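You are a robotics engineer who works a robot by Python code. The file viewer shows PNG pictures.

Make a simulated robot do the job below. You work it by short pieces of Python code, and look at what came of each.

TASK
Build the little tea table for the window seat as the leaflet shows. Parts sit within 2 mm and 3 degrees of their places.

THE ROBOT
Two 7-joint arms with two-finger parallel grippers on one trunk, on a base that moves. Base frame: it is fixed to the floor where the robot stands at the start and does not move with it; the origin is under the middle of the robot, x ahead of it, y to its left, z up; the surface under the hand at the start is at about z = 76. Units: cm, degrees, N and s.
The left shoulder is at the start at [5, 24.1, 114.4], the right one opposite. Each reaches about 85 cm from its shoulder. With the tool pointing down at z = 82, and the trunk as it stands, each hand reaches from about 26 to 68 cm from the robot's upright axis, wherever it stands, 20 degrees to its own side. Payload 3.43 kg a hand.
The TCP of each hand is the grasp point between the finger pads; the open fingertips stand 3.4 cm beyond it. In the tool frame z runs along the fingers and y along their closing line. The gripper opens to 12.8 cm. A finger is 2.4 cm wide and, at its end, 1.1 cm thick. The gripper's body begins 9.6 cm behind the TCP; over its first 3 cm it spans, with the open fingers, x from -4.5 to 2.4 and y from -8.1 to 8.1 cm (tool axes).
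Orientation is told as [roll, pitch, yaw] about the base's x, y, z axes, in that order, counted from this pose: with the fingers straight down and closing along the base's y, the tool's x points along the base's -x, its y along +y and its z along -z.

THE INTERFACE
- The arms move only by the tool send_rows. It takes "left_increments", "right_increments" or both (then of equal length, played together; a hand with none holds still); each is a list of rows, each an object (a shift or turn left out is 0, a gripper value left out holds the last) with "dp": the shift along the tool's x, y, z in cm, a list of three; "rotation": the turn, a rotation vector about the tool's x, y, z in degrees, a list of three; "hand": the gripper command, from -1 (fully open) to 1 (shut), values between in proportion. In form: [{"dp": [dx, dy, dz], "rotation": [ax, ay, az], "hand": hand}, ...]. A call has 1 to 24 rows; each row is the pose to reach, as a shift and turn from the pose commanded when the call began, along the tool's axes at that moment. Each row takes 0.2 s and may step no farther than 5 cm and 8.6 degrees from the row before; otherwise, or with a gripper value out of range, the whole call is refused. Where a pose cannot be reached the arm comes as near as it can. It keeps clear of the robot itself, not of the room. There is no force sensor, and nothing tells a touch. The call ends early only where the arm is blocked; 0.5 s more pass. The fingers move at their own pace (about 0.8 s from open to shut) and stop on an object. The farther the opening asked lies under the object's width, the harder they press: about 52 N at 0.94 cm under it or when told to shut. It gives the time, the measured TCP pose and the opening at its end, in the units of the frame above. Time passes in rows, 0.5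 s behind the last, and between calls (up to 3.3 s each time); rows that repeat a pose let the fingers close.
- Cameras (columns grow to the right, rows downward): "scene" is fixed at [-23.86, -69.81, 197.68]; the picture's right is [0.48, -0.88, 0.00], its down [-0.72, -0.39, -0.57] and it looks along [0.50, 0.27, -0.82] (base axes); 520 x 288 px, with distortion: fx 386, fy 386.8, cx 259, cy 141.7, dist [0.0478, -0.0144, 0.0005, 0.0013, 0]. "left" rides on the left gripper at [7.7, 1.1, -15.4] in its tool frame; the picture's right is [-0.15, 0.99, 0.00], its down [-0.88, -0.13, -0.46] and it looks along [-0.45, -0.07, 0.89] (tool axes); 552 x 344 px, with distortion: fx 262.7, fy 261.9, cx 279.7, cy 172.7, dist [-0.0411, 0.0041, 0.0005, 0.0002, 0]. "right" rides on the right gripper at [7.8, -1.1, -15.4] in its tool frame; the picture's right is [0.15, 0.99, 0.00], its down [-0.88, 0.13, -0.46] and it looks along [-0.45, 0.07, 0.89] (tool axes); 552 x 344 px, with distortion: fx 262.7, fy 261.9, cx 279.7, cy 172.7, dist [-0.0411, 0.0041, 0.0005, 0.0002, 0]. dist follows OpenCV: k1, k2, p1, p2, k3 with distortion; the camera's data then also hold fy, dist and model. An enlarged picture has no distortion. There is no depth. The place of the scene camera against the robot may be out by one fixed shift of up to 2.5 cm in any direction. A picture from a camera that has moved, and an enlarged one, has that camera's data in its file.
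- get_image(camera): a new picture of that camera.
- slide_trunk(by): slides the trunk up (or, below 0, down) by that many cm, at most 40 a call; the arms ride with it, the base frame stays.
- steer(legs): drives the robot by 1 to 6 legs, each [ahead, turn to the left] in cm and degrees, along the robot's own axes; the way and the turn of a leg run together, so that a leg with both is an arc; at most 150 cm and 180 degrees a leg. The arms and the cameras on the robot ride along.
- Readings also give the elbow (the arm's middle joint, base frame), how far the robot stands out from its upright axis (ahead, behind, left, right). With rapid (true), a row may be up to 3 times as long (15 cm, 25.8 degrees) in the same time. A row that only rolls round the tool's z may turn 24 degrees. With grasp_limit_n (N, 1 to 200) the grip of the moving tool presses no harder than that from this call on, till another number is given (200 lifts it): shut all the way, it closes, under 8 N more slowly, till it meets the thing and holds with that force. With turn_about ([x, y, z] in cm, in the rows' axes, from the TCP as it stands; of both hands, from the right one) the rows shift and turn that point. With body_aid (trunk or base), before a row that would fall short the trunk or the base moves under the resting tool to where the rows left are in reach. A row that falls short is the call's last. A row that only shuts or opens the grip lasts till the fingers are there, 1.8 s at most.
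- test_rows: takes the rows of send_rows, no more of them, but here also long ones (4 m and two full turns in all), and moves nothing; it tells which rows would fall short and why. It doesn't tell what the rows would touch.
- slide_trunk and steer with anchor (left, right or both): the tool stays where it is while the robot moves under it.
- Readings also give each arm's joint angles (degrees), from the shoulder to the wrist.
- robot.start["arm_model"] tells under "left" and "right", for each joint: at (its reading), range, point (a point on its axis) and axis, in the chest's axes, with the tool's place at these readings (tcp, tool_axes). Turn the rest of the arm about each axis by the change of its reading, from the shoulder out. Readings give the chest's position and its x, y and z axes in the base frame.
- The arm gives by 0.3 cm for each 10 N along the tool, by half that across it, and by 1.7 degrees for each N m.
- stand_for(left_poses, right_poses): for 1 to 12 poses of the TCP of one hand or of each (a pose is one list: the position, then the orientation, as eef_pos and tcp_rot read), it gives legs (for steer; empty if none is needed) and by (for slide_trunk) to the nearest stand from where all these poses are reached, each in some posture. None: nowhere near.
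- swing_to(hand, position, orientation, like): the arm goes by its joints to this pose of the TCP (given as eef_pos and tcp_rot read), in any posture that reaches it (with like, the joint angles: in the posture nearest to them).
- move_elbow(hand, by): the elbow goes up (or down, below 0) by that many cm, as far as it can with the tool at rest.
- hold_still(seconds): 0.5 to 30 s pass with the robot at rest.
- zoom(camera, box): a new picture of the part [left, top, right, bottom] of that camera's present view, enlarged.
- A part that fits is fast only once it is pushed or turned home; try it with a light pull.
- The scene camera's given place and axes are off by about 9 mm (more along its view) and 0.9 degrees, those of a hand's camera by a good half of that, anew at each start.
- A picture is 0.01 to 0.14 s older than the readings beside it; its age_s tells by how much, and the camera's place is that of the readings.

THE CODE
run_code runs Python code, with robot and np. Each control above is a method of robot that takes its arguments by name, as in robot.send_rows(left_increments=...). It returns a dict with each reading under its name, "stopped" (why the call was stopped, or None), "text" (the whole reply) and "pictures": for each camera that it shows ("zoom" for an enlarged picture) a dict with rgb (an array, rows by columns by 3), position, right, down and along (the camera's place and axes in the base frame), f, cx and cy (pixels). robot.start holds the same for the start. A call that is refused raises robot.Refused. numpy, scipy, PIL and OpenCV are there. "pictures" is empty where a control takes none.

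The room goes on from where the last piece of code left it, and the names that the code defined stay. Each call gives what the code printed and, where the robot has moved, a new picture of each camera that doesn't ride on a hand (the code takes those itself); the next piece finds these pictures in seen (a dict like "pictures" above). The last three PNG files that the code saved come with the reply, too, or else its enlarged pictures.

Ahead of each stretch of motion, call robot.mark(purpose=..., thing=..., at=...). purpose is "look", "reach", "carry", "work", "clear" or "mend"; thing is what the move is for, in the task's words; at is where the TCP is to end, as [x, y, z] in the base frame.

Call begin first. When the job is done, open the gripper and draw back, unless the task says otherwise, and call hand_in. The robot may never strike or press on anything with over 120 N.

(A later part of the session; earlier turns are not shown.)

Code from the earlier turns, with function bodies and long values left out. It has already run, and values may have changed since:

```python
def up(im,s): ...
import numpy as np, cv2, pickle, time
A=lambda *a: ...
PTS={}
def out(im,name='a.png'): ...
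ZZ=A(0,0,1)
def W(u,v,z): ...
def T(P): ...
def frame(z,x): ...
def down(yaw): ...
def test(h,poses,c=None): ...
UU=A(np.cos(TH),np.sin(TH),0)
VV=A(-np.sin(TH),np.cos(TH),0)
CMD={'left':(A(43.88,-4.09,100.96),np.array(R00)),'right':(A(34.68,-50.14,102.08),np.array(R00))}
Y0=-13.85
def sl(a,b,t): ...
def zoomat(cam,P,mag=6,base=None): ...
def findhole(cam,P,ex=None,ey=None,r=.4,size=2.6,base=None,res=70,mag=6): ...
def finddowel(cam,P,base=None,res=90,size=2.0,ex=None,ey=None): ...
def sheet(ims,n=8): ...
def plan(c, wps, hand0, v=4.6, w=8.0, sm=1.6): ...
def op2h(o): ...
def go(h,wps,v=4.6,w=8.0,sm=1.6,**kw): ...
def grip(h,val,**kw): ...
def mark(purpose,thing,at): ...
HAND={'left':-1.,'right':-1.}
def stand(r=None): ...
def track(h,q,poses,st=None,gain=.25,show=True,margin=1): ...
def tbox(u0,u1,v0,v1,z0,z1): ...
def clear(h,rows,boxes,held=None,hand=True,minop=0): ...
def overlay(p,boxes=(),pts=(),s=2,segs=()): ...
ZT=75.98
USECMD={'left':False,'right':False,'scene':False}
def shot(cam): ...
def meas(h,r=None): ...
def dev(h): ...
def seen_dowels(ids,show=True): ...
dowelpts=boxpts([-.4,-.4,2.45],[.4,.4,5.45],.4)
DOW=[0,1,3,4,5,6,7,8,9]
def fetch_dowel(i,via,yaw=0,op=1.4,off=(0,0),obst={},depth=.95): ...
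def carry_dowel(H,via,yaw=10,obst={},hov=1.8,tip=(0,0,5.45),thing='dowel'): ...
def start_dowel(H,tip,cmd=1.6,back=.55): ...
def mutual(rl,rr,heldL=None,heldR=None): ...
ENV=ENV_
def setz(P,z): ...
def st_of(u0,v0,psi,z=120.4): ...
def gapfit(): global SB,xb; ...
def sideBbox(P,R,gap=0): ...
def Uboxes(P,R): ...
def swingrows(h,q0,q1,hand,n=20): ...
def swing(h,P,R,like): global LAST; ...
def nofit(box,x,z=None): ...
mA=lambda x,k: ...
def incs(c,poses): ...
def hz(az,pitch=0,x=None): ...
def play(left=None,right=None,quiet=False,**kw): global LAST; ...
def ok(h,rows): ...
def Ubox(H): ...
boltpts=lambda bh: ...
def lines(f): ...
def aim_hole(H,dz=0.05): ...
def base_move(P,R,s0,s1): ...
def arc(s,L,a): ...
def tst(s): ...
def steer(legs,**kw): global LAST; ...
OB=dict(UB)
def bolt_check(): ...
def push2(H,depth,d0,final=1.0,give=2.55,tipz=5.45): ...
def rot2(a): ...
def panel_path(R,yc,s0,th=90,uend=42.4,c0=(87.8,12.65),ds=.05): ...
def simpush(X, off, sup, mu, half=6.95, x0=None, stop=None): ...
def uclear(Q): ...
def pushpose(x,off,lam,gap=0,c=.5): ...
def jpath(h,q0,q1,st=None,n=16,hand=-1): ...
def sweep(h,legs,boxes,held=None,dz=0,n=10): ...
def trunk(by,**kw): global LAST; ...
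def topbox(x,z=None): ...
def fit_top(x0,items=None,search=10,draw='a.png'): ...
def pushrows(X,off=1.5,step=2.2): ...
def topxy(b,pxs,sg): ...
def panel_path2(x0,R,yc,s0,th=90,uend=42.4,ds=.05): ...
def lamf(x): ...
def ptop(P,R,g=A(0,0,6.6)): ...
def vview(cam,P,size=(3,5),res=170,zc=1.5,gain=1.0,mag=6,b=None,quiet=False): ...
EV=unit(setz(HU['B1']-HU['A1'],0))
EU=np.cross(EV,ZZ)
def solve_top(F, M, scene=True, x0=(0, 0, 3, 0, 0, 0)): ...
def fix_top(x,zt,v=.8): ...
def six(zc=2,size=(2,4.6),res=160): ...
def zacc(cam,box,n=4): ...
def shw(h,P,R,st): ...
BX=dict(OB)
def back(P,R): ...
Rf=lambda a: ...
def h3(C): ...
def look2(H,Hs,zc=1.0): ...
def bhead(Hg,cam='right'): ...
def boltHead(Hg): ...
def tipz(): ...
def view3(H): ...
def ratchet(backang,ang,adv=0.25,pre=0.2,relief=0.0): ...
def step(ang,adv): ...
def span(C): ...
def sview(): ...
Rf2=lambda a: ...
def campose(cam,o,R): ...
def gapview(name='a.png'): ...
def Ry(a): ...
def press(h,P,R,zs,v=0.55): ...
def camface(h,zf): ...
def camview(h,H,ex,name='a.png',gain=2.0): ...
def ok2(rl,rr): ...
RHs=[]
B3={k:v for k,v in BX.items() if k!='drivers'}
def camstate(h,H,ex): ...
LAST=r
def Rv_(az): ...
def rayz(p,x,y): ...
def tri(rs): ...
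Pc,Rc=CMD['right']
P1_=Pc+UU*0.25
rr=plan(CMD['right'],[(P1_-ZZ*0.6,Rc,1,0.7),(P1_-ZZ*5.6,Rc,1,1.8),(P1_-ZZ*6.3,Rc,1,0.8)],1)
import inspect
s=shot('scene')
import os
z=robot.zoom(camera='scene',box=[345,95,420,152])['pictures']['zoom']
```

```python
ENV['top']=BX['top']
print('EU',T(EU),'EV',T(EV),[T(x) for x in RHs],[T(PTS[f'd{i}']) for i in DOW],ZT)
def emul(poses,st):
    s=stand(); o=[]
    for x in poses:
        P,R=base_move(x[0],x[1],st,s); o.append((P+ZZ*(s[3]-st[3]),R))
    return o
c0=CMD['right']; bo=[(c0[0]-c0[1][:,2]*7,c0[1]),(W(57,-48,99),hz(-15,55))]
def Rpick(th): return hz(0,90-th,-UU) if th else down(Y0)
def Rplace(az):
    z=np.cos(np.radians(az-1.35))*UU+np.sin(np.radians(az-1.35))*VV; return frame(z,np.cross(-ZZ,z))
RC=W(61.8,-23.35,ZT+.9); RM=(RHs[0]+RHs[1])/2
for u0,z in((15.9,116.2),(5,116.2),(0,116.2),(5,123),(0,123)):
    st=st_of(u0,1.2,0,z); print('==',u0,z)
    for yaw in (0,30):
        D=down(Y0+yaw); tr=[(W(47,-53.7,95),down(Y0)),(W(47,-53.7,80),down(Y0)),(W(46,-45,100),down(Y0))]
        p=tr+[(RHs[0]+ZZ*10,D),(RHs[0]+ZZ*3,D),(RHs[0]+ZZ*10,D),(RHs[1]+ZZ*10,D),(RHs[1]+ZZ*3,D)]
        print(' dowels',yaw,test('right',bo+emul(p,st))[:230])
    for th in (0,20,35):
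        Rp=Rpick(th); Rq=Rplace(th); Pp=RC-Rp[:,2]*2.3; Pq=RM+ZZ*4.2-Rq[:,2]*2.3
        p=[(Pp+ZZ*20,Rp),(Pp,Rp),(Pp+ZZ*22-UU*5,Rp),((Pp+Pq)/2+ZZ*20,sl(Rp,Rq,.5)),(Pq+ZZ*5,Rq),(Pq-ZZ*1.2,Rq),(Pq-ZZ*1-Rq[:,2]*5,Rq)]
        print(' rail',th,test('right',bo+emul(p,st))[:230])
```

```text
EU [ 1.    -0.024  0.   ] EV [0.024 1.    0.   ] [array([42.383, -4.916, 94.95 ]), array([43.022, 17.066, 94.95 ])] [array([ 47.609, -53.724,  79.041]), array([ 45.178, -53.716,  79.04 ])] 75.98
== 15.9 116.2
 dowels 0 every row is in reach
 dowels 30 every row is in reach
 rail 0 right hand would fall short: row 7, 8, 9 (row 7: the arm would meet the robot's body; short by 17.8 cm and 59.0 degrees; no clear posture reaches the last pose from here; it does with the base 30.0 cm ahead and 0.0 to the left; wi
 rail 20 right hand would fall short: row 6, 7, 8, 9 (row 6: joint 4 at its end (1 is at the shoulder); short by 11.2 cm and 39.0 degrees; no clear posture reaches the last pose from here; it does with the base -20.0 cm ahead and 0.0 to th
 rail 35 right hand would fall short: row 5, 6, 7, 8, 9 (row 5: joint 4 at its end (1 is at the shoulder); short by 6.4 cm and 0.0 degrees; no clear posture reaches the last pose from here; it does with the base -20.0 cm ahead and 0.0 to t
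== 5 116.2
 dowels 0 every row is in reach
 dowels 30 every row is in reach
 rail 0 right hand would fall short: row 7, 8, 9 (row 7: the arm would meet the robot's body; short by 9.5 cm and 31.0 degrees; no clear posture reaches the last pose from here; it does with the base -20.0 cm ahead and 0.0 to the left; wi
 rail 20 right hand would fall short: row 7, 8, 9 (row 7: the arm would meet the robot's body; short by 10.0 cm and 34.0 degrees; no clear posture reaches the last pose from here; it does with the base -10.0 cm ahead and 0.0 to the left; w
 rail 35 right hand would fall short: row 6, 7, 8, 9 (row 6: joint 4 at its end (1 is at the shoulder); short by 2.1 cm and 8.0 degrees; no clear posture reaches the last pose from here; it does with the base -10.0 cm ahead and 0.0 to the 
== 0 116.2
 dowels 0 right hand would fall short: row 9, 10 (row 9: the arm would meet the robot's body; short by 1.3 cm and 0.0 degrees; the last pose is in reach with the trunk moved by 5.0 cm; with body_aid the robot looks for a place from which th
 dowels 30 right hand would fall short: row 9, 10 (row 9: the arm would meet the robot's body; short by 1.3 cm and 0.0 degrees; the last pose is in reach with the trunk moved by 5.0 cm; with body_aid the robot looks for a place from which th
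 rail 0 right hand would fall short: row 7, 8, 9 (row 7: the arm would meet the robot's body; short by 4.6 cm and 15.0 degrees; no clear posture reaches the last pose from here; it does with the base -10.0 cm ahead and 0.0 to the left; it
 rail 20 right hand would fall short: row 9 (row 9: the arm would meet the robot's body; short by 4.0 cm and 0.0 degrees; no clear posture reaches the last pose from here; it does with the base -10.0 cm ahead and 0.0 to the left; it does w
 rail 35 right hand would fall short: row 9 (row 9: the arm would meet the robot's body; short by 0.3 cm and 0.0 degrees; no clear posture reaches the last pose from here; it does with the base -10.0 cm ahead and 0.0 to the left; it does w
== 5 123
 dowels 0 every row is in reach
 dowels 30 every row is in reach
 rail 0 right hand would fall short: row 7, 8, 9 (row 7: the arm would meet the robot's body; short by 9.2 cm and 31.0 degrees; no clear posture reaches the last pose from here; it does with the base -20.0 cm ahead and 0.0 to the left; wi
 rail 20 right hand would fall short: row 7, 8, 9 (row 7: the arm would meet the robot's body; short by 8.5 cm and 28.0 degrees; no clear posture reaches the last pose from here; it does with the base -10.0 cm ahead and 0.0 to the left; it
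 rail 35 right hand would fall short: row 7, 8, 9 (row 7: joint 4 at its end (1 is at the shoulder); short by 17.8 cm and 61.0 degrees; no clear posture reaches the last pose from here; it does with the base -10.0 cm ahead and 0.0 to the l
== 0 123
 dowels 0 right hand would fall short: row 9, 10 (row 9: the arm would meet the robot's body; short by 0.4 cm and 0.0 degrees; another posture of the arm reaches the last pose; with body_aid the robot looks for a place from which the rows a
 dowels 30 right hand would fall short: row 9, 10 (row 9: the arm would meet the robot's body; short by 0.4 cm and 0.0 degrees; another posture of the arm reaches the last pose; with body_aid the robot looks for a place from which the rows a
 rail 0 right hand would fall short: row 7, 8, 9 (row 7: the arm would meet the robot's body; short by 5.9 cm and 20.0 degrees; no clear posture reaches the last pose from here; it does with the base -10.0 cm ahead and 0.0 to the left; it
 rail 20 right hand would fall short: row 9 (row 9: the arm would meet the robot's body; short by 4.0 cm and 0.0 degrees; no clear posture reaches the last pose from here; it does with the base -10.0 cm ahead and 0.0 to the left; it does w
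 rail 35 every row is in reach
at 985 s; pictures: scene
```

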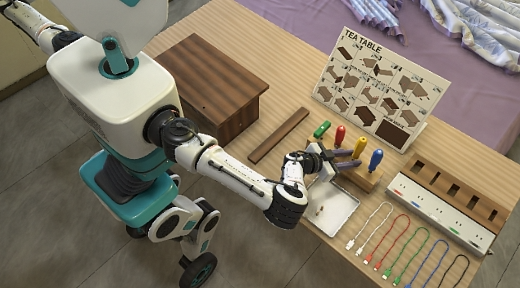

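```python
dev('right'); USECMD['right']=True
c0=CMD['right']; via=[(c0[0]-c0[1][:,2]*7,None,None,2.5)]
R=down(Y0); Pd=PTS['d7']+ZZ*5.0
rows=plan(c0,via+[(Pd+ZZ*5,R,op2h(1.4)),(Pd,None,None,2.5)],HAND['right'])
BY=dict(B3,yellow=tbox(66.1,67.1,-52.4,-51.4,82,88),yh=tbox(65,68.2,-53.5,-50.3,87.8,95.9))
print(len(rows),clear('right',rows,BY),ok('right',rows))
for i,r in enumerate(rows): print(i,np.round(T(r[0]),1),round((1-r[2])*6.4,1),clear('right',[r],{k:BY[k] for k in('yellow','yh','red','blue','rack')}))
track('right',LAST['right_joint angles'],rows[::3]+rows[-1:]);
```

```text
right dev [ 0.05 -0.04  0.19] [-0.2  -0.33 -0.17]
15 {'table': (4.66, 14), 'rack': (0.33, 0), 'Tkey': (2.46, 0), 'tray': (3.41, 14), 'red': (0.36, 0), 'blue': (2.33, 0), 'yellow': (1.03, 0), 'yh': (1.53, 1)} True
0 [ 64.  -50.6  85.7] 3.6 {'yellow': (1.03, 0), 'yh': (1.54, 0), 'red': (0.36, 0), 'blue': (2.33, 0), 'rack': (0.33, 0)}
1 [ 62.2 -49.7  86.5] 3.6 {'yellow': (1.5, 0), 'yh': (1.53, 0), 'red': (0.9, 0), 'blue': (3.28, 0), 'rack': (1.23, 0)}
2 [ 60.1 -48.8  87.6] 3.5 {'yellow': (3.34, 0), 'yh': (1.9, 0), 'red': (0.96, 0), 'blue': (5.02, 0), 'rack': (2.23, 0)}
3 [ 58.4 -48.6  88.2] 3.3 {'yellow': (4.76, 0), 'yh': (3.23, 0), 'red': (2.32, 0), 'blue': (6.36, 0), 'rack': (2.71, 0)}
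4 [ 57.  -49.1  88.3] 3.0 {'yellow': (5.81, 0), 'yh': (4.41, 0), 'red': (3.94, 0), 'blue': (7.08, 0), 'rack': (3.42, 0)}
5 [ 55.7 -49.8  88.4] 2.8 {'yellow': (7.05, 0), 'yh': (5.73, 0), 'red': (5.6, 0), 'blue': (7.92, 0), 'rack': (4.66, 0)}
6 [ 54.4 -50.4  88.5] 2.5 {'yh': (7.21, 0), 'red': (7.32, 0), 'rack': (5.65, 0)}
7 [ 53.1 -51.   88.6] 2.3 {'rack': (6.87, 0)}
8 [ 51.8 -51.7  88.7] 2.0 {}
9 [ 50.5 -52.3  88.8] 1.8 {}
10 [ 49.2 -52.9  88.9] 1.5 {}
11 [ 48.1 -53.5  88.7] 1.4 {}
12 [ 47.6 -53.7  87.1] 1.4 {}
13 [ 47.6 -53.7  84.9] 1.4 {}
14 [ 47.6 -53.7  84. ] 1.4 {}
[ 64 -51  86] [  81   86 -124  114  -18  -53  120] elb [  9 -55  -2] 
[ 58 -49  88] [  79   98 -119  128  -13  -53  109] elb [  2 -55   0] 
[ 54 -50  89] [ 70 108 -94 126  42 -41  58] elb [ -2 -54   3] 
[ 51 -52  89] [ 65 106 -80 115  82 -60  18] elb [ -1 -54   3] 
[ 48 -54  87] [ 63  99 -77 103  91 -76   4] elb [  3 -55   2] 
[ 48 -54  84] [ 61  98 -80 102  90 -71   4] elb [  3 -55   1]
at 985 s; pictures: scene
```

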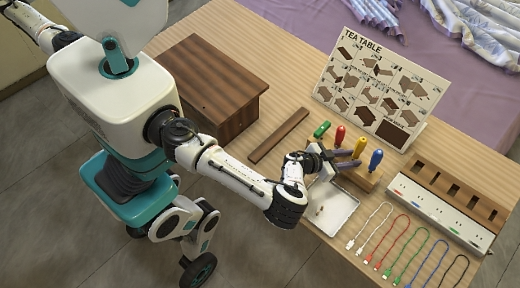

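```python
via=[(c0[0]-c0[1][:,2]*7-VV*.3,None,None,2.5)]
rows=plan(c0,via+[(Pd+ZZ*5,R,op2h(1.4)),(Pd,None,None,2.5)],HAND['right'])
assert ok('right',rows)
mark('reach','dowel',PTS['d7']+ZZ*2.45); play(right=rows)
sh=seen_dowels(DOW,True); dev('right')
p=shot('right'); out(up(p['rgb'],2),'b.png')
```

```text
right T [ 47.61 -53.88  84.12] err(uvz) [ 0.   -0.16  0.08] rot [ 0.2 -0.2 -0.1] open 1.4 q [63, 98, -81, 102, 90, -71, 4]
ok [7, 8] shift [-0.034  0.082  0.038] res 0.012
right dev [ 0.14 -0.11  0.14] [ 0.17 -0.22 -0.2 ]
at 988 s; pictures: scene, a.png, b.png
```

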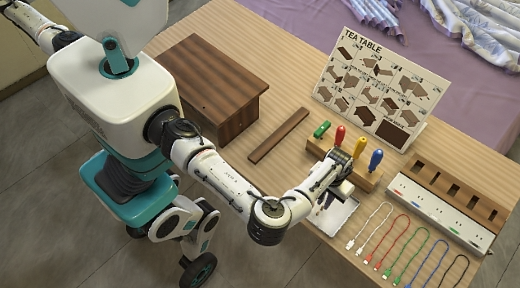

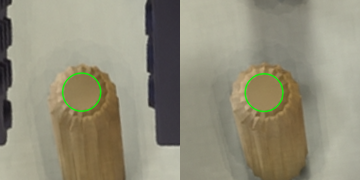

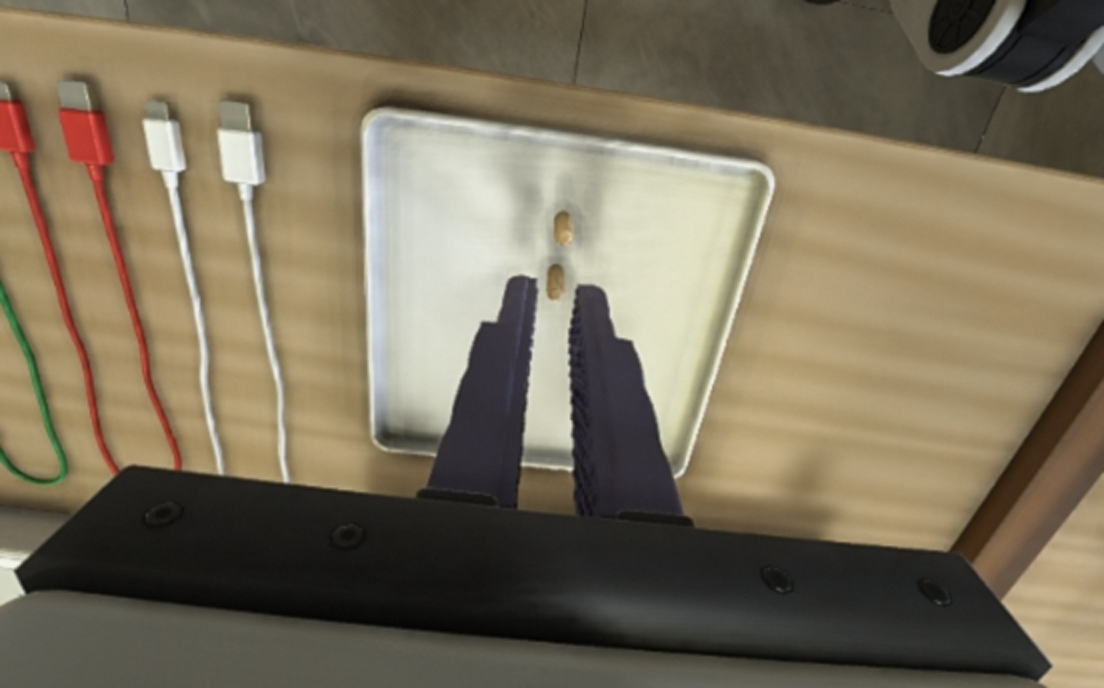

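```python
Pt=PTS['d7']+sh
go('right',[(Pt+ZZ*4.0,None,None,1.2),(Pt+ZZ*(3.4-.95),None,None,1.0)],sm=1,quiet=True)
a=zoomat('right',Pt,5)['rgb']; r=grip('right',1); DOW.remove(7)
out(np.hstack([a,zoomat('right',Pt,5)['rgb']]),'c.png')
H=RHs[1]; Rr=down(Y0+10); Ph=H+ZZ*1.8-Rr@A(0,0,5.45); c=CMD['right']
via=[(W(46,-38,99),),(W(44,-20,104.5),)]
via=[(x[0],None) for x in via]
rows=plan(c,[(c[0]+ZZ*4,None,None,2.5)]+via+[(Ph+ZZ*1.5,Rr),(Ph,None,None,1.5)],1)
print(len(rows),clear('right',rows[2:],BX,dowelpts),ok('right',rows),mutual([(*CMD['left'],HAND['left'])],rows))
track('right',LAST['right_joint angles'],rows[::3]+rows[-1:]);
print(LAST['left_elbow'] if 'left_elbow' in LAST else [k for k in LAST])
```

```text
right T [ 47.59 -53.71  81.61] err(uvz) [ 0.02 -0.07  0.08] rot [ 0.3 -0.2 -0.1] open 0.59 q [60, 96, -83, 100, 89, -67, 4]
21 {'A': (5.67, 11), 'B': (5.5, 18), 'pinsA': (4.92, 10), 'pinsB': (5.85, 18), 'table': (5.86, 0), 'tray': (4.61, 0), 'top': (1.8, 18)} True (np.float64(5.7), 20)
[ 48 -54  82] [ 61  97 -82 101  89 -69   5] elb [  4 -55   1] 
[ 47 -48  90] [ 66 100 -73 114  91 -82  15] elb [  2 -55   2] 
[ 46 -38  99] [  73   93  -60  129   99 -100   37] elb [  5 -55   1] 
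[ 45 -25 103] [  85   67  -57  137  110 -110   73] elb [ 19 -52   0] 
[ 44 -11 104] [  96   37  -68  132  111 -105   97] elb [ 31 -41   3] 
[ 43   2 104] [102  10 -77 116 108 -98 102] elb [ 35 -27   7] 
[ 43  16 104] [106 -13 -82  91 106 -94  96] elb [ 33 -15   9] 
[ 43  17 102] [106 -16 -84  88 106 -92  95] elb [ 33 -14   8] 
[32.62, 50.06, 117.37]
at 990 s; pictures: scene, c.png
```

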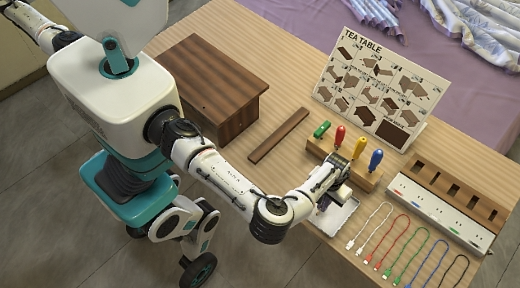

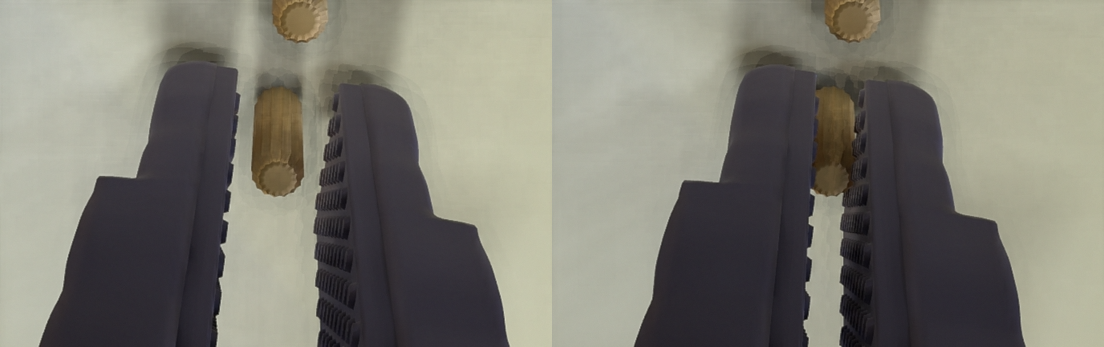

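```python
d=carry_dowel(RHs[1],[(W(48,-38,99),None),(W(47,-20,104.5),None)],10,{k:BX[k] for k in('A','B')})
dev('right')
pl=shot('left')
out(sheet([d['p']['rgb'],cv2.resize(d['im'],(344,344)),zoomat('left',RHs[1]+ZZ*2,3,pl)['rgb']],3),'a.png')
```

```text
21 {'table': (5.87, 0), 'tray': (4.62, 0), 'top': (1.8, 18), 'A': (5.68, 11), 'B': (5.5, 18)} every row is in reach
right T [ 42.98  17.09 102.37] err(uvz) [-0.04  0.02  0.17] rot [-0.1 -0.1 -0.3] open 0.59 q [105, -16, -83, 88, 104, -93, 96]
hole [42.994 16.902 94.95 ] off [-0.027 -0.164  0.   ] 0.391 0.26
right dev [-0.01  0.09  0.07] [-0.08 -0.03 -0.33]
at 995 s; pictures: scene, a.png
```

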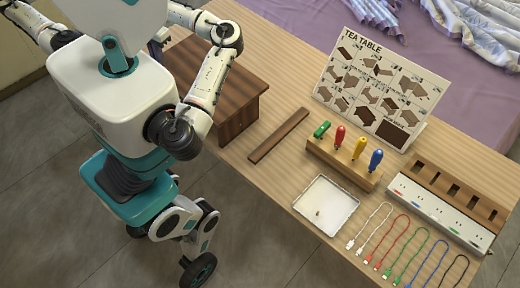

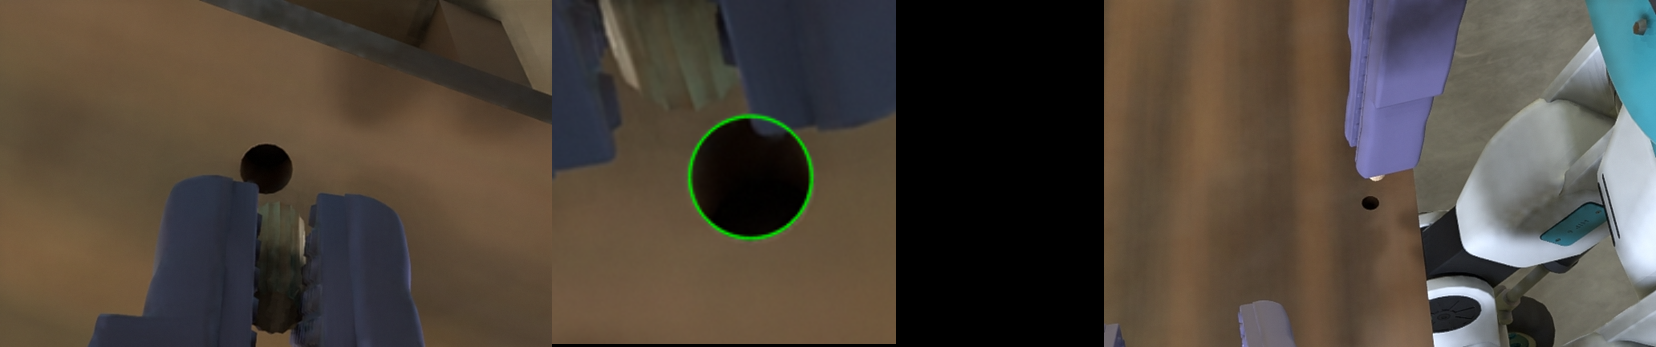

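```python
Hc=aim_hole(RHs[1]); HcL=Hc.copy()
dep,d0=start_dowel(Hc,(0,0,5.45),1.7)
a=zoomat('right',Hc+ZZ*1,6)['rgb']; b=zoomat('left',Hc+ZZ*1,6)['rgb']
out(np.hstack([a,b]),'a.png')
```

```text
right dev [-0.01  0.09  0.07] [-0.08 -0.03 -0.33]
hole off [ 0.02 -0.15 -0.12] 0.393 0.17
right dev [-0.01  0.09  0.07] [-0.08 -0.03 -0.33]
right dev [-0.01  0.08  0.69] [ 0.1  -0.09 -0.31]
give 0.61 depth 1.09
at 996 s; pictures: scene, a.png
```

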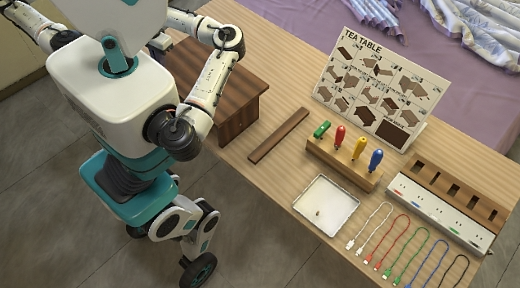

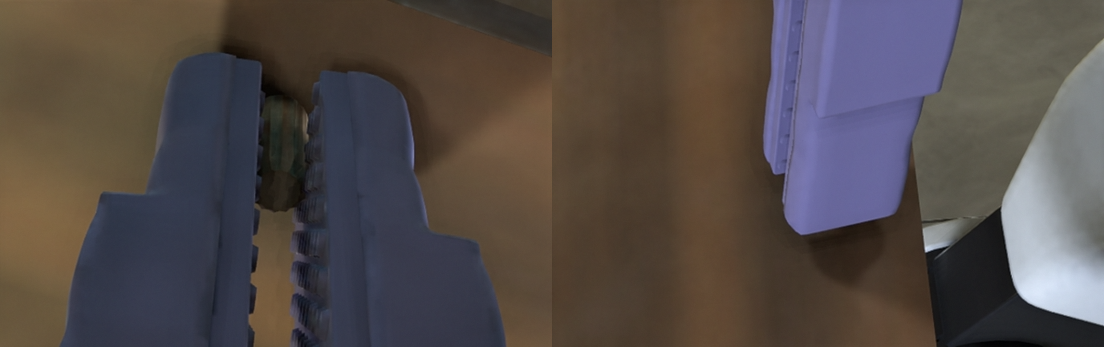

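```python
R=CMD['right'][1]; Pe=Hc-R@A(0,0,5.45)
go('right',[(Pe-ZZ*2.7,None,None,.5)],sm=1,quiet=True); d=dev('right'); print('give',d[2]-d0[2],'depth',2.7-d[2]+d0[2])
a2=zoomat('right',Hc+ZZ*1,6)['rgb']; b2=zoomat('left',Hc+ZZ*1,6)['rgb']
out(np.vstack([np.hstack([a,b]),np.hstack([a2,b2])]),'a.png')
```

```text
right dev [0.04 0.09 1.24] [ 0.21  0.1  -0.3 ]
give 1.1614192761767725 depth 1.5385807238232276
at 997 s; pictures: scene, a.png
```

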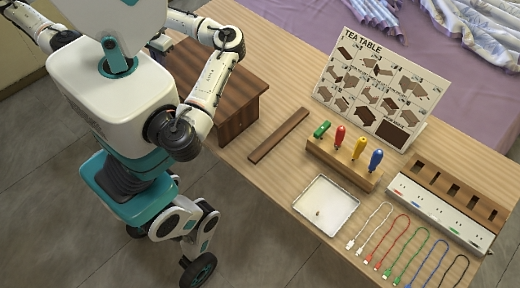

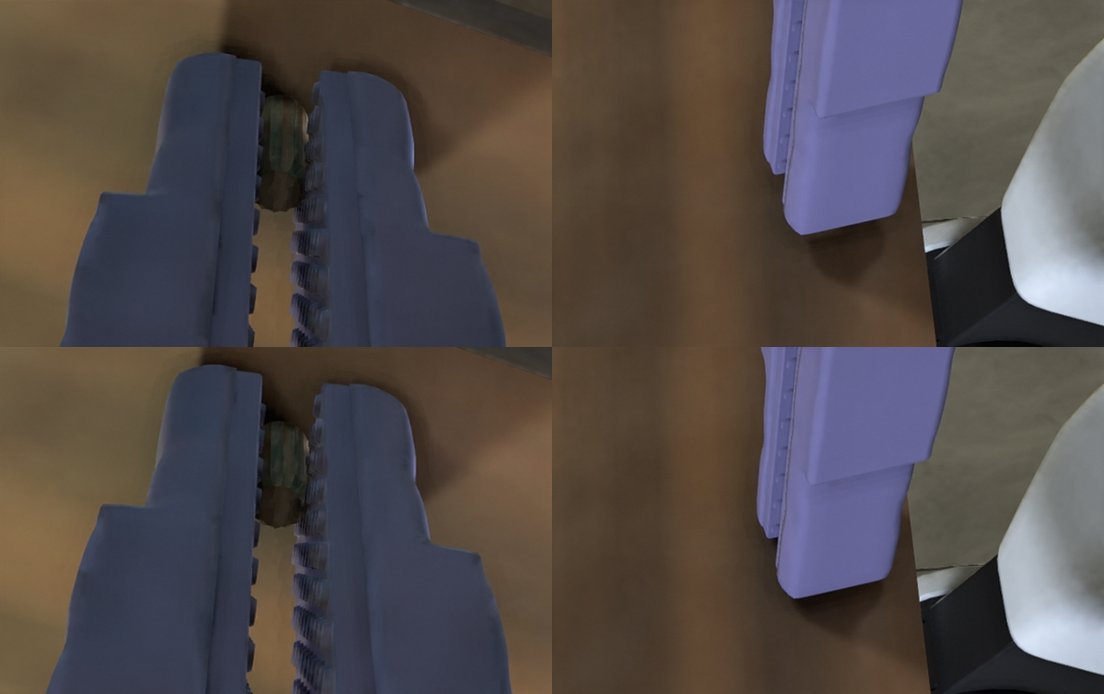

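```python
go('right',[(Pe-ZZ*3.2,None,None,.5)],sm=1,quiet=True); d=dev('right'); print('give',d[2]-d0[2],'depth',3.2-d[2]+d0[2])
def tipzoom(h='right',z=3.0):
    P,R=CMD[h]; return zoomat(h,P+R[:,2]*z,6)
t3=tipzoom()['rgb']; a3=zoomat('right',Hc+ZZ*1,6)['rgb']; b3=zoomat('left',Hc+ZZ*1,6)['rgb']
out(np.vstack([np.hstack([a2,b2]),np.hstack([a3,b3])]),'a.png')
```

```text
right dev [-0.06  0.09  1.3 ] [ 0.11 -0.06 -0.34]
give 1.226268063770192 depth 1.9737319362298082
at 998 s; pictures: scene, a.png
```

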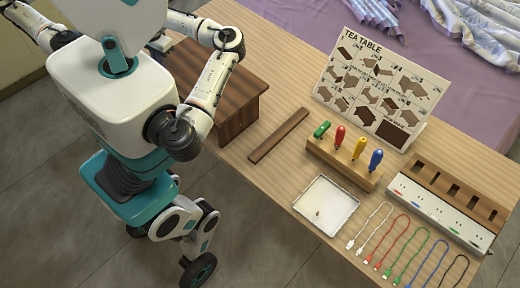

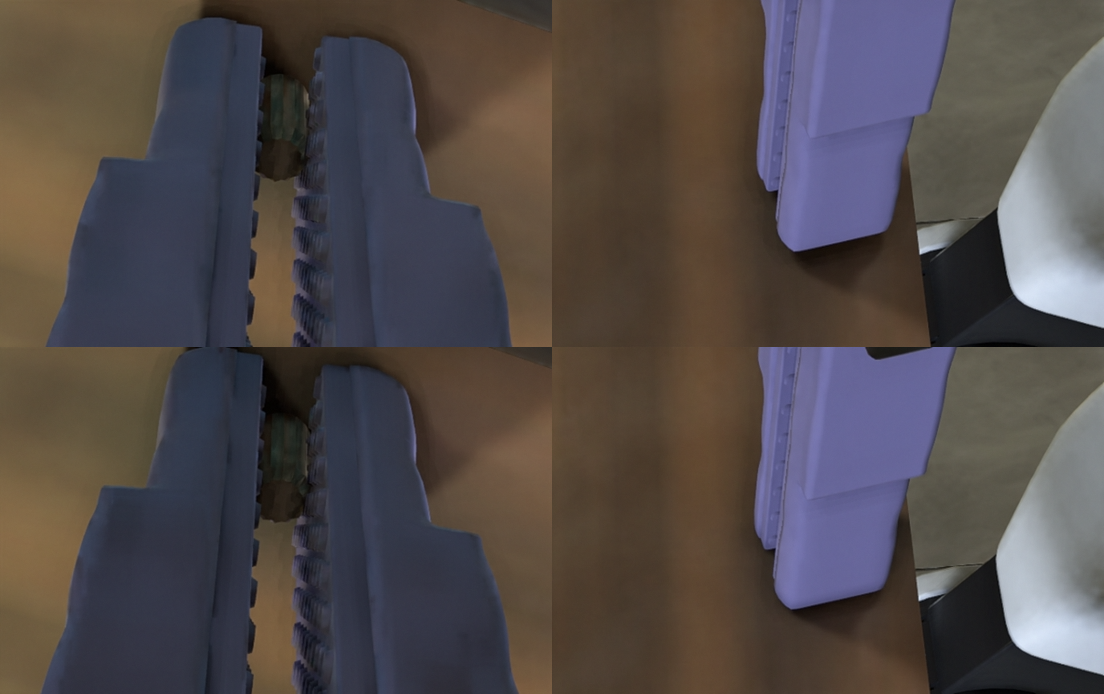

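```python
def push3(H,hand_depth,top_,d0,final,give):
    c,R=CMD['right']; Pc=H+ZZ*3.45; Pu=setz(c,H[2]+5.45-hand_depth-.1); o=op2h(1.5)
    play(right=[(Pu,R,1),(Pu,R,o),(Pu,R,o),(Pu,R,o)]+plan((Pu,R),[(Pc+ZZ*(top_+.7),None,None,1.2)],o,sm=.6),quiet=True)
    ims=[zoomat('right',H+ZZ*1,6),zoomat('left',H+ZZ*1,6)]
    grip('right',1,quiet=True); mark('work','dowel',Pc+ZZ*final)
    go('right',[(Pc+ZZ*(top_-.3),None,None,.8),(Pc+ZZ*(final-give),None,None,.6)],sm=1,quiet=True); d=dev('right'); print('give',round(d[2]-d0[2],2),'height',round(final-give+d[2]-d0[2],2),'abs',round(meas('right')[0][2]-3.43-94.95,2))
    return ims
ims=push3(Hc,1.97,1.6,d0,1.45,1.8)
out(np.vstack([np.hstack([p['rgb'] for p in ims]),np.hstack([zoomat('right',Hc+ZZ*1,6)['rgb'],zoomat('left',Hc+ZZ*1,6)['rgb']])]),'a.png')
```

```text
right dev [-0.01 -0.11  2.21] [ 0.62 -0.39 -0.37]
give 2.14 height 1.79 abs 1.76
at 1002 s; pictures: scene, a.png
```

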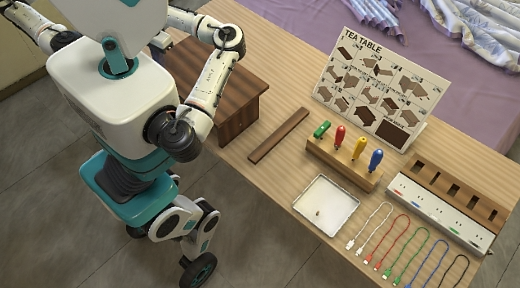

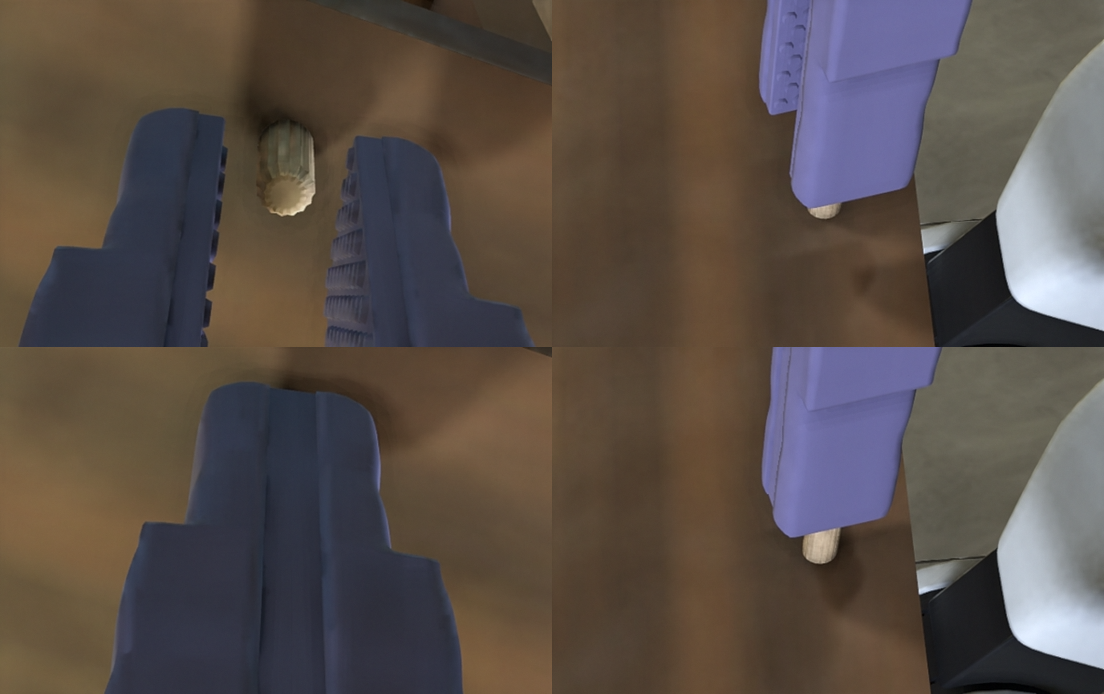

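```python
c=CMD['right']
BX['dL']=tbox(42.6,43.5,16.5,17.45,94.95,96.8)
r=fetch_dowel(8,[(setz(c[0],103),None,None,3.0),(W(47,-20,104),None,op2h(1.4)),(W(47,-40,97),None)],0,obst={k:BX[k] for k in('A','B')})
out(np.hstack([zoomat('left',HcL+ZZ*1,6)['rgb'],ims[1]['rgb']]),'a.png')
```

```text
22 {'table': (4.66, 20), 'tray': (3.41, 20), 'top': (2.92, 0), 'A': (7.12, 6), 'B': (5.91, 0)} every row is in reach
right T [ 44.93 -53.69  84.16] err(uvz) [-0.25  0.03  0.12] rot [-0.4  0.  -0. ] open 1.4 q [75, 102, -93, 106, 88, -72, 4]
ok [8] shift [ 0.186  0.002 -0.   ] res 0.0
right T [ 45.15 -53.71  81.65] err(uvz) [-0.21 -0.    0.16] rot [-0.4 -0.1  0. ] open 0.6 q [73, 100, -96, 104, 87, -68, 4]
at 1009 s; pictures: scene, c.png, a.png
```

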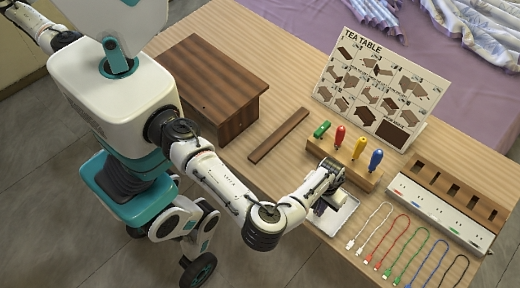

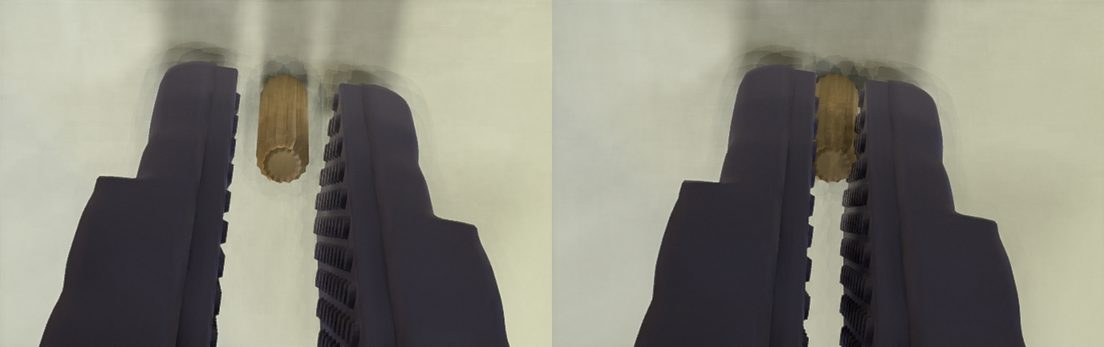

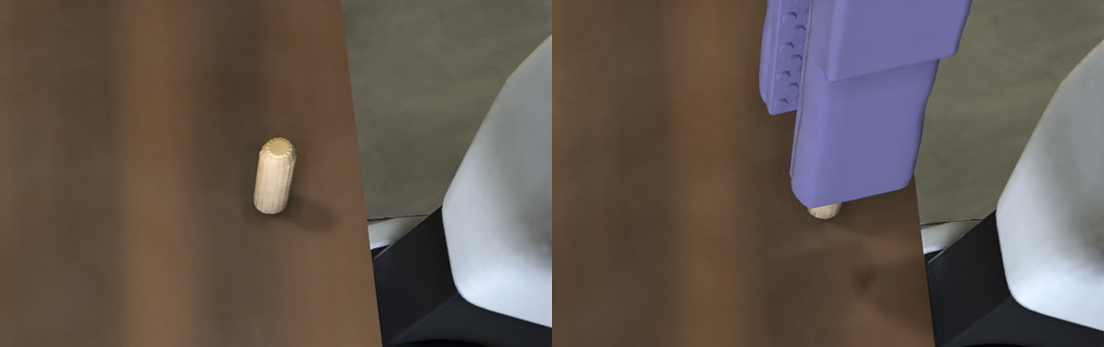

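```python
d=dev('right'); P,R=CMD['right']
e=finddowel('right',PTS['d8']+W(.1,0,-d[2])); print('top in tool',np.round(R.T@(e['P']-P),3),e['r'],e['e'])
p=zoomat('right',PTS['d8'],6)
from PIL import Image
im=overlay(p,pts=[P+R@A(0,0,2.45+d[2]),P+R@A(0,0,5.45+d[2]),P+R@A(.2,0,2.45+d[2])],s=2)
out(sheet([im,up(e['im'],3)],2),'a.png')
```

```text
right dev [-0.13  0.01  0.09] [-0.32 -0.09 -0.03]
top in tool [-0.533  0.069  2.538] 0.2143875568423393 0.9064373292232197
at 1009 s; pictures: none, as the robot has not moved
```

View /workdir/runs/start0/a.png

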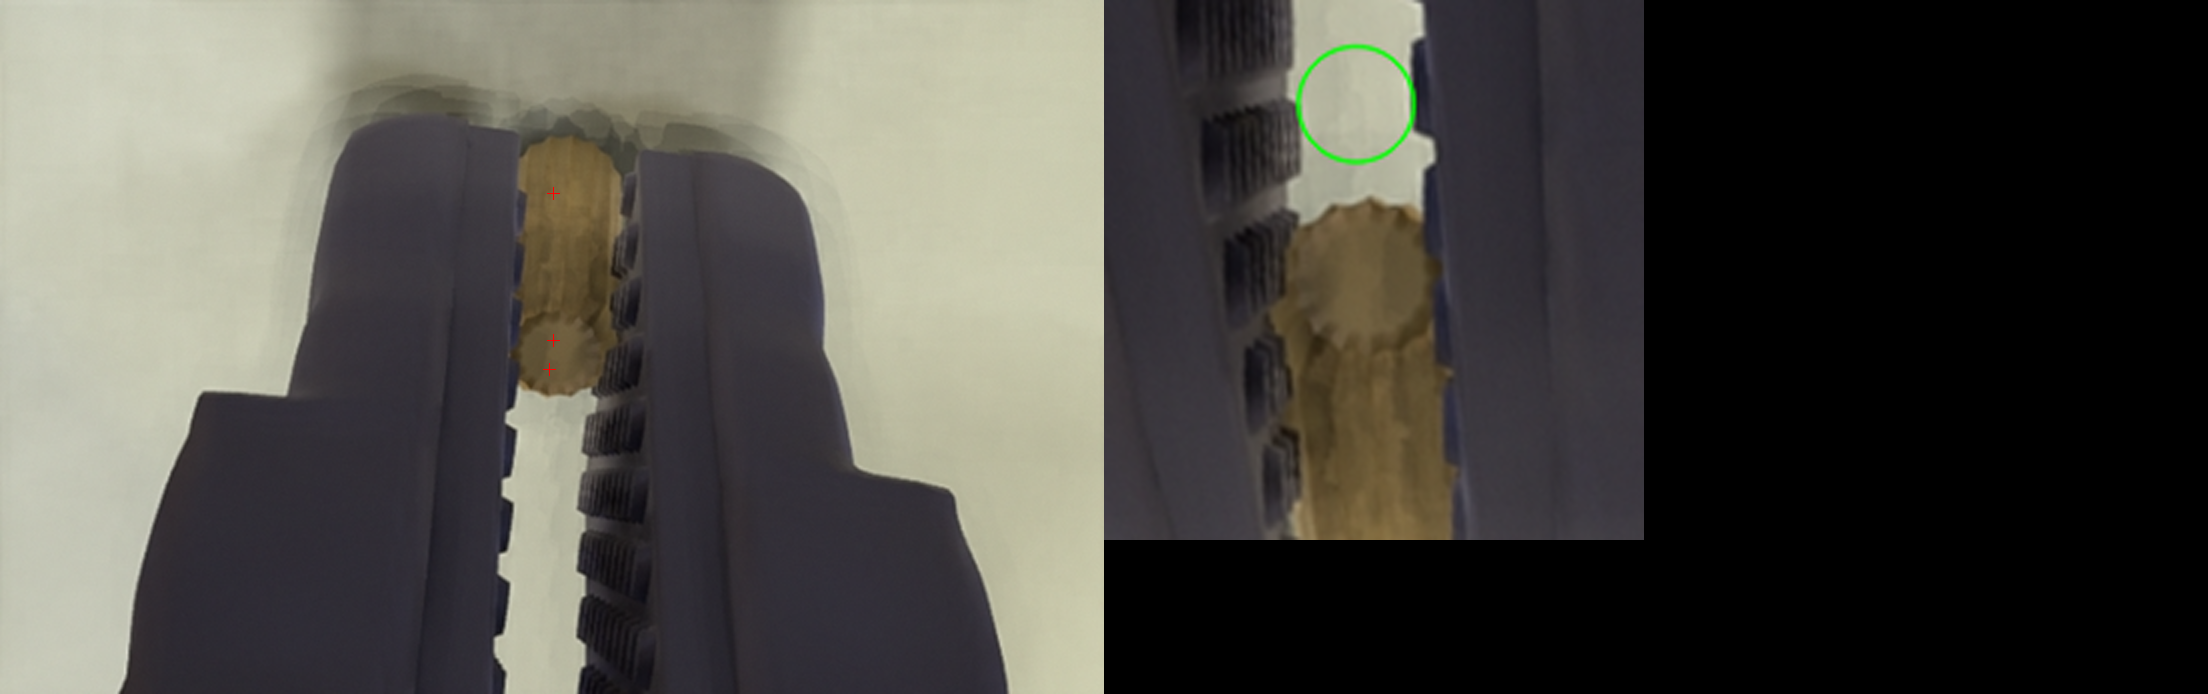

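```python
tip8=(0.08,0.05,5.45)
d=carry_dowel(RHs[0],[(W(48,-38,99),None),(W(45.5,-20,104.3),None)],10,{k:BX[k] for k in('A','B','dL')},tip=tip8)
Hc=aim_hole(RHs[0]); HcR=Hc.copy(); print('spacing',np.linalg.norm(setz(HcR-HcL,0)))
p=shot('right')
out(sheet([d['p']['rgb'],cv2.resize(d['im'],(344,344)),p['rgb']],3),'a.png')
```

```text
16 {'table': (5.96, 0), 'tray': (4.71, 0), 'top': (1.8, 13), 'A': (5.19, 11)} every row is in reach
right T [ 42.52  -4.92 102.21] err(uvz) [0.05 0.03 0.01] rot [-0.   0.1 -0. ] open 0.6 q [102, 25, -79, 129, 109, -95, 97]
hole [42.448 -4.979 94.95 ] off [ 0.064 -0.063  0.   ] 0.39 0.26
right dev [ 0.07  0.01 -0.  ] [ 0.02  0.14 -0.18]
hole off [ 0.08 -0.06 -0.05] 0.388 0.42
spacing 21.89799760167176
at 1012 s; pictures: scene, a.png
```

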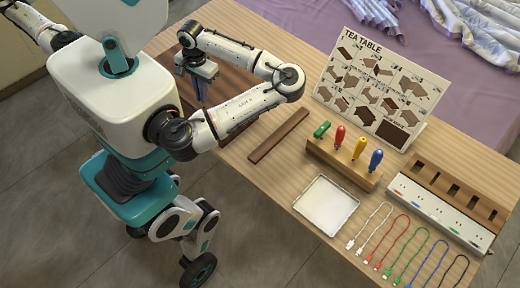

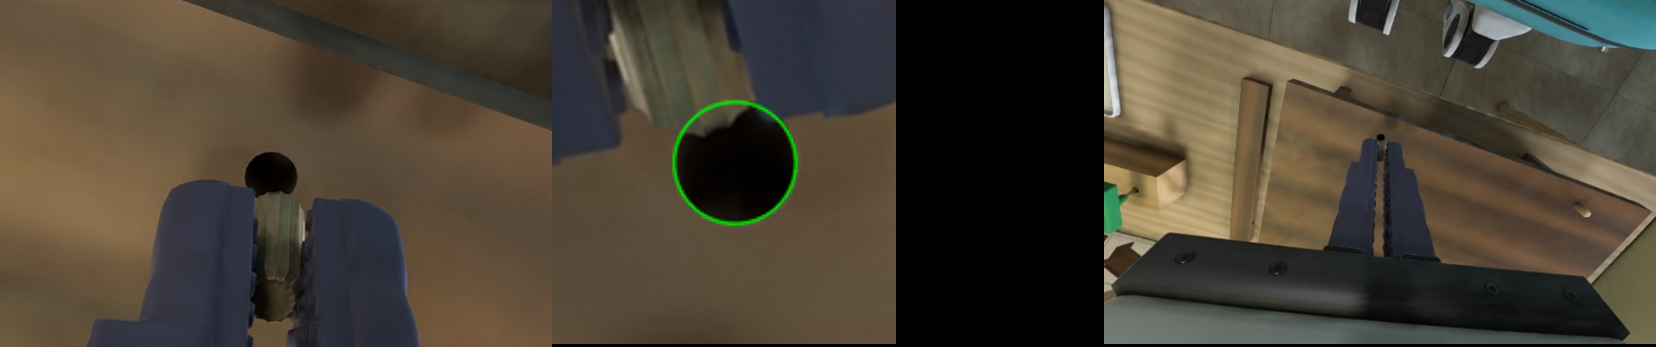

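```python
RAILPICS=[zoomat('right',W(u,-21.4,76.9),m) for u,m in((50.8,6),(72.8,6),(61,1.6))]
out(sheet([x['rgb'] for x in RAILPICS],3),'b.png')
dep,d0=start_dowel(Hc,tip8,1.7)
a=zoomat('right',Hc+ZZ*1,6)['rgb']; b=zoomat('left',Hc+ZZ*1,6)['rgb']
if dep>.8:
    R=CMD['right'][1]; Pe=Hc-R@A(tip8)
    go('right',[(Pe-ZZ*2.8,None,None,.5)],sm=1,quiet=True); d=dev('right'); print('give',d[2]-d0[2],'depth',2.8-d[2]+d0[2])
out(np.vstack([np.hstack([a,b]),np.hstack([zoomat('right',Hc+ZZ*1,6)['rgb'],zoomat('left',Hc+ZZ*1,6)['rgb']])]),'a.png')
```

```text
right dev [ 0.07  0.01 -0.  ] [ 0.02  0.14 -0.18]
right dev [0.21 0.09 0.53] [ 0.09 -0.08 -0.29]
give 0.53 depth 1.17
right dev [0.15 0.07 1.16] [ 0.18 -0.21 -0.33]
give 1.1610198481957639 depth 1.638980151804236
at 1015 s; pictures: scene, b.png, a.png
```

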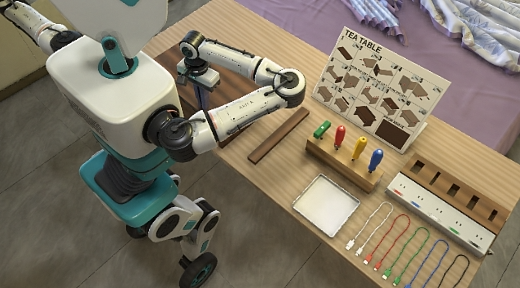

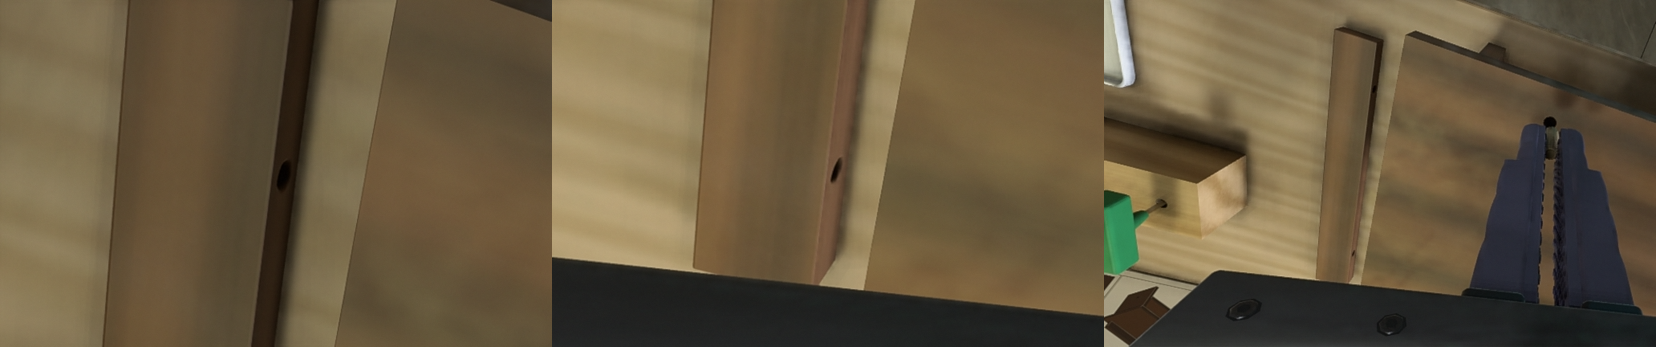

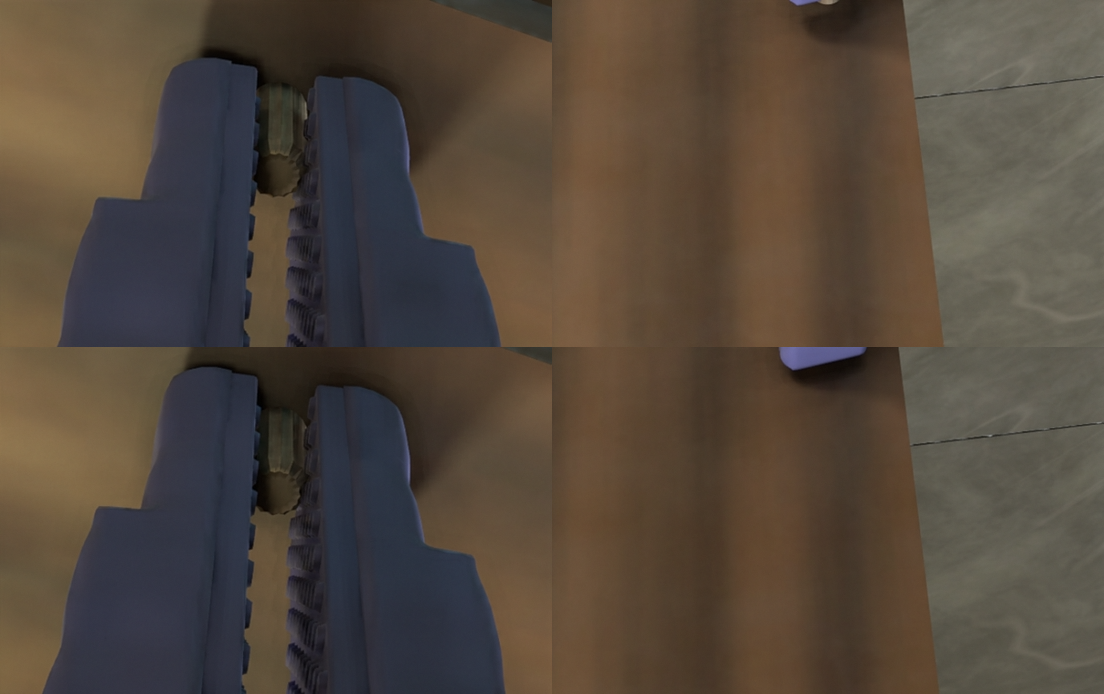

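```python
BX['dR']=tbox(42.05,42.95,-5.4,-4.5,94.95,96.8)
print('rail holes',[np.round(T(findhole('right',W(u,-21.4,76.88),ex=UU,ey=-ZZ,size=2.0)['P']),2) for u in (50.8,72.8)])
def railpose(th,off=3.5):
    Rp=Rpick(th); s=(0.73-1.2*np.sin(np.radians(th)))/np.cos(np.radians(th))
    Pp=RC-UU*off-Rp[:,2]*(3.4-s); Rq=Rplace(th); Pq=RM+ZZ*(1.95+2.2)-EV*off-Rq[:,2]*(3.4-s)
    return Pp,Rp,Pq,Rq
c0=CMD['right']
for th in (0,12,20):
    Pp,Rp,Pq,Rq=railpose(th)
    pre=[(setz(c0[0],104),c0[1]),(Pp+ZZ*24,Rp),(Pp,Rp),(Pp+ZZ*25,Rp)]
    print(th,'pick',test('right',pre)[:100],clear('right',[(Pp+ZZ*z,Rp,op2h(5.6)) for z in range(0,26,2)],BX))
    for u0 in (-3,-6,-10):
        for psi in (0,12):
            st=st_of(u0,1.2-(15.9-u0)*np.tan(np.radians(psi/2)),psi,116.2)
            P0,R0=base_move(Pp+ZZ*25,Rp,stand(),st)
            p=[((P0+Pq)/2+ZZ*5+UU*4,sl(R0,Rq,.5)),(Pq+ZZ*3+UU*2,Rq),(Pq-ZZ*.9,Rq),(Pq-ZZ*.8-Rq[:,2]*4.5,Rq),(Pq-Rq[:,2]*4.5-VV*10,Rq)]
            print('  ',u0,psi,test('right',pre+emul(p,st))[:125])
```

```text
rail holes [array([ 51.21, -21.4 ,  76.29]), array([ 73.29, -21.4 ,  77.43])]
0 pick every row is in reach {'A': (3.36, 0), 'pinsA': (3.93, 1), 'table': (0.17, 0), 'rack': (6.93, 0), 'Tkey': (5.55, 0), 'rail': (0.75, 0), 'top': (0.81, 1)}
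   -3 0 right hand would fall short: row 6, 7, 8, 9 (row 6: the arm would meet the robot's body; short by 0.7 cm and 3.0 degrees; no 
   -3 12 right hand would fall short: row 6, 7, 8, 9 (row 6: the arm would meet the robot's body; short by 1.0 cm and 5.0 degrees; no 
   -6 0 right hand would fall short: row 7, 8, 9 (row 7: the arm would meet the robot's body; short by 0.9 cm and 0.0 degrees; anothe
   -6 12 right hand would fall short: row 7, 8, 9 (row 7: the arm would meet the robot's body; short by 2.8 cm and 0.0 degrees; the la
   -10 0 right hand would fall short: row 8, 9 (row 8: the arm would meet the robot's body; short by 1.2 cm and 0.0 degrees; another p
   -10 12 right hand would fall short: row 8, 9 (row 8: the arm would meet the robot's body; short by 2.6 cm and 0.0 degrees; another p
12 pick every row is in reach {'A': (3.42, 2), 'pinsA': (3.93, 0), 'table': (0.17, 0), 'rack': (7.41, 1), 'Tkey': (5.9, 0), 'rail': (0.75, 1), 'top': (0.88, 2)}
   -3 0 right hand would fall short: row 7, 8, 9 (row 7: the arm would meet the robot's body; short by 1.2 cm and 0.0 degrees; no cle
   -3 12 right hand would fall short: row 7, 8, 9 (row 7: the arm would meet the robot's body; short by 4.4 cm and 0.0 degrees; no cle
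   -6 0 every row is in reach
   -6 12 right hand would fall short: row 8, 9 (row 8: the arm would meet the robot's body; short by 4.7 cm and 0.0 degrees; no clear 
   -10 0 every row is in reach
   -10 12 every row is in reach
20 pick every row is in reach {'A': (3.46, 0), 'sh': (7.87, 0), 'pinsA': (3.93, 0), 'table': (0.17, 0), 'rack': (7.52, 0), 'Tkey': (6.79, 0), 'rail': (0.75, 0), 'top': (0.92, 2)}
   -3 0 right hand would fall short: row 8, 9 (row 8: the arm would meet the robot's body; short by 1.3 cm and 0.0 degrees; the last 
   -3 12 right hand would fall short: row 7, 8, 9 (row 7: joint 3, 6 at its end (1 is at the shoulder); short by 4.1 cm and 0.0 degree
   -6 0 every row is in reach
   -6 12 right hand would fall short: row 9 (row 9: the arm would meet the robot's body; short by 9.7 cm and 0.0 degrees; the last pos
   -10 0 every row is in reach
   -10 12 right hand would fall short: row 9 (row 9: joint 4 at its end (1 is at the shoulder); short by 0.6 cm and 0.0 degrees; the la
at 1015 s; pictures: scene, 3260_zoom.png, 3262_zoom.png
```

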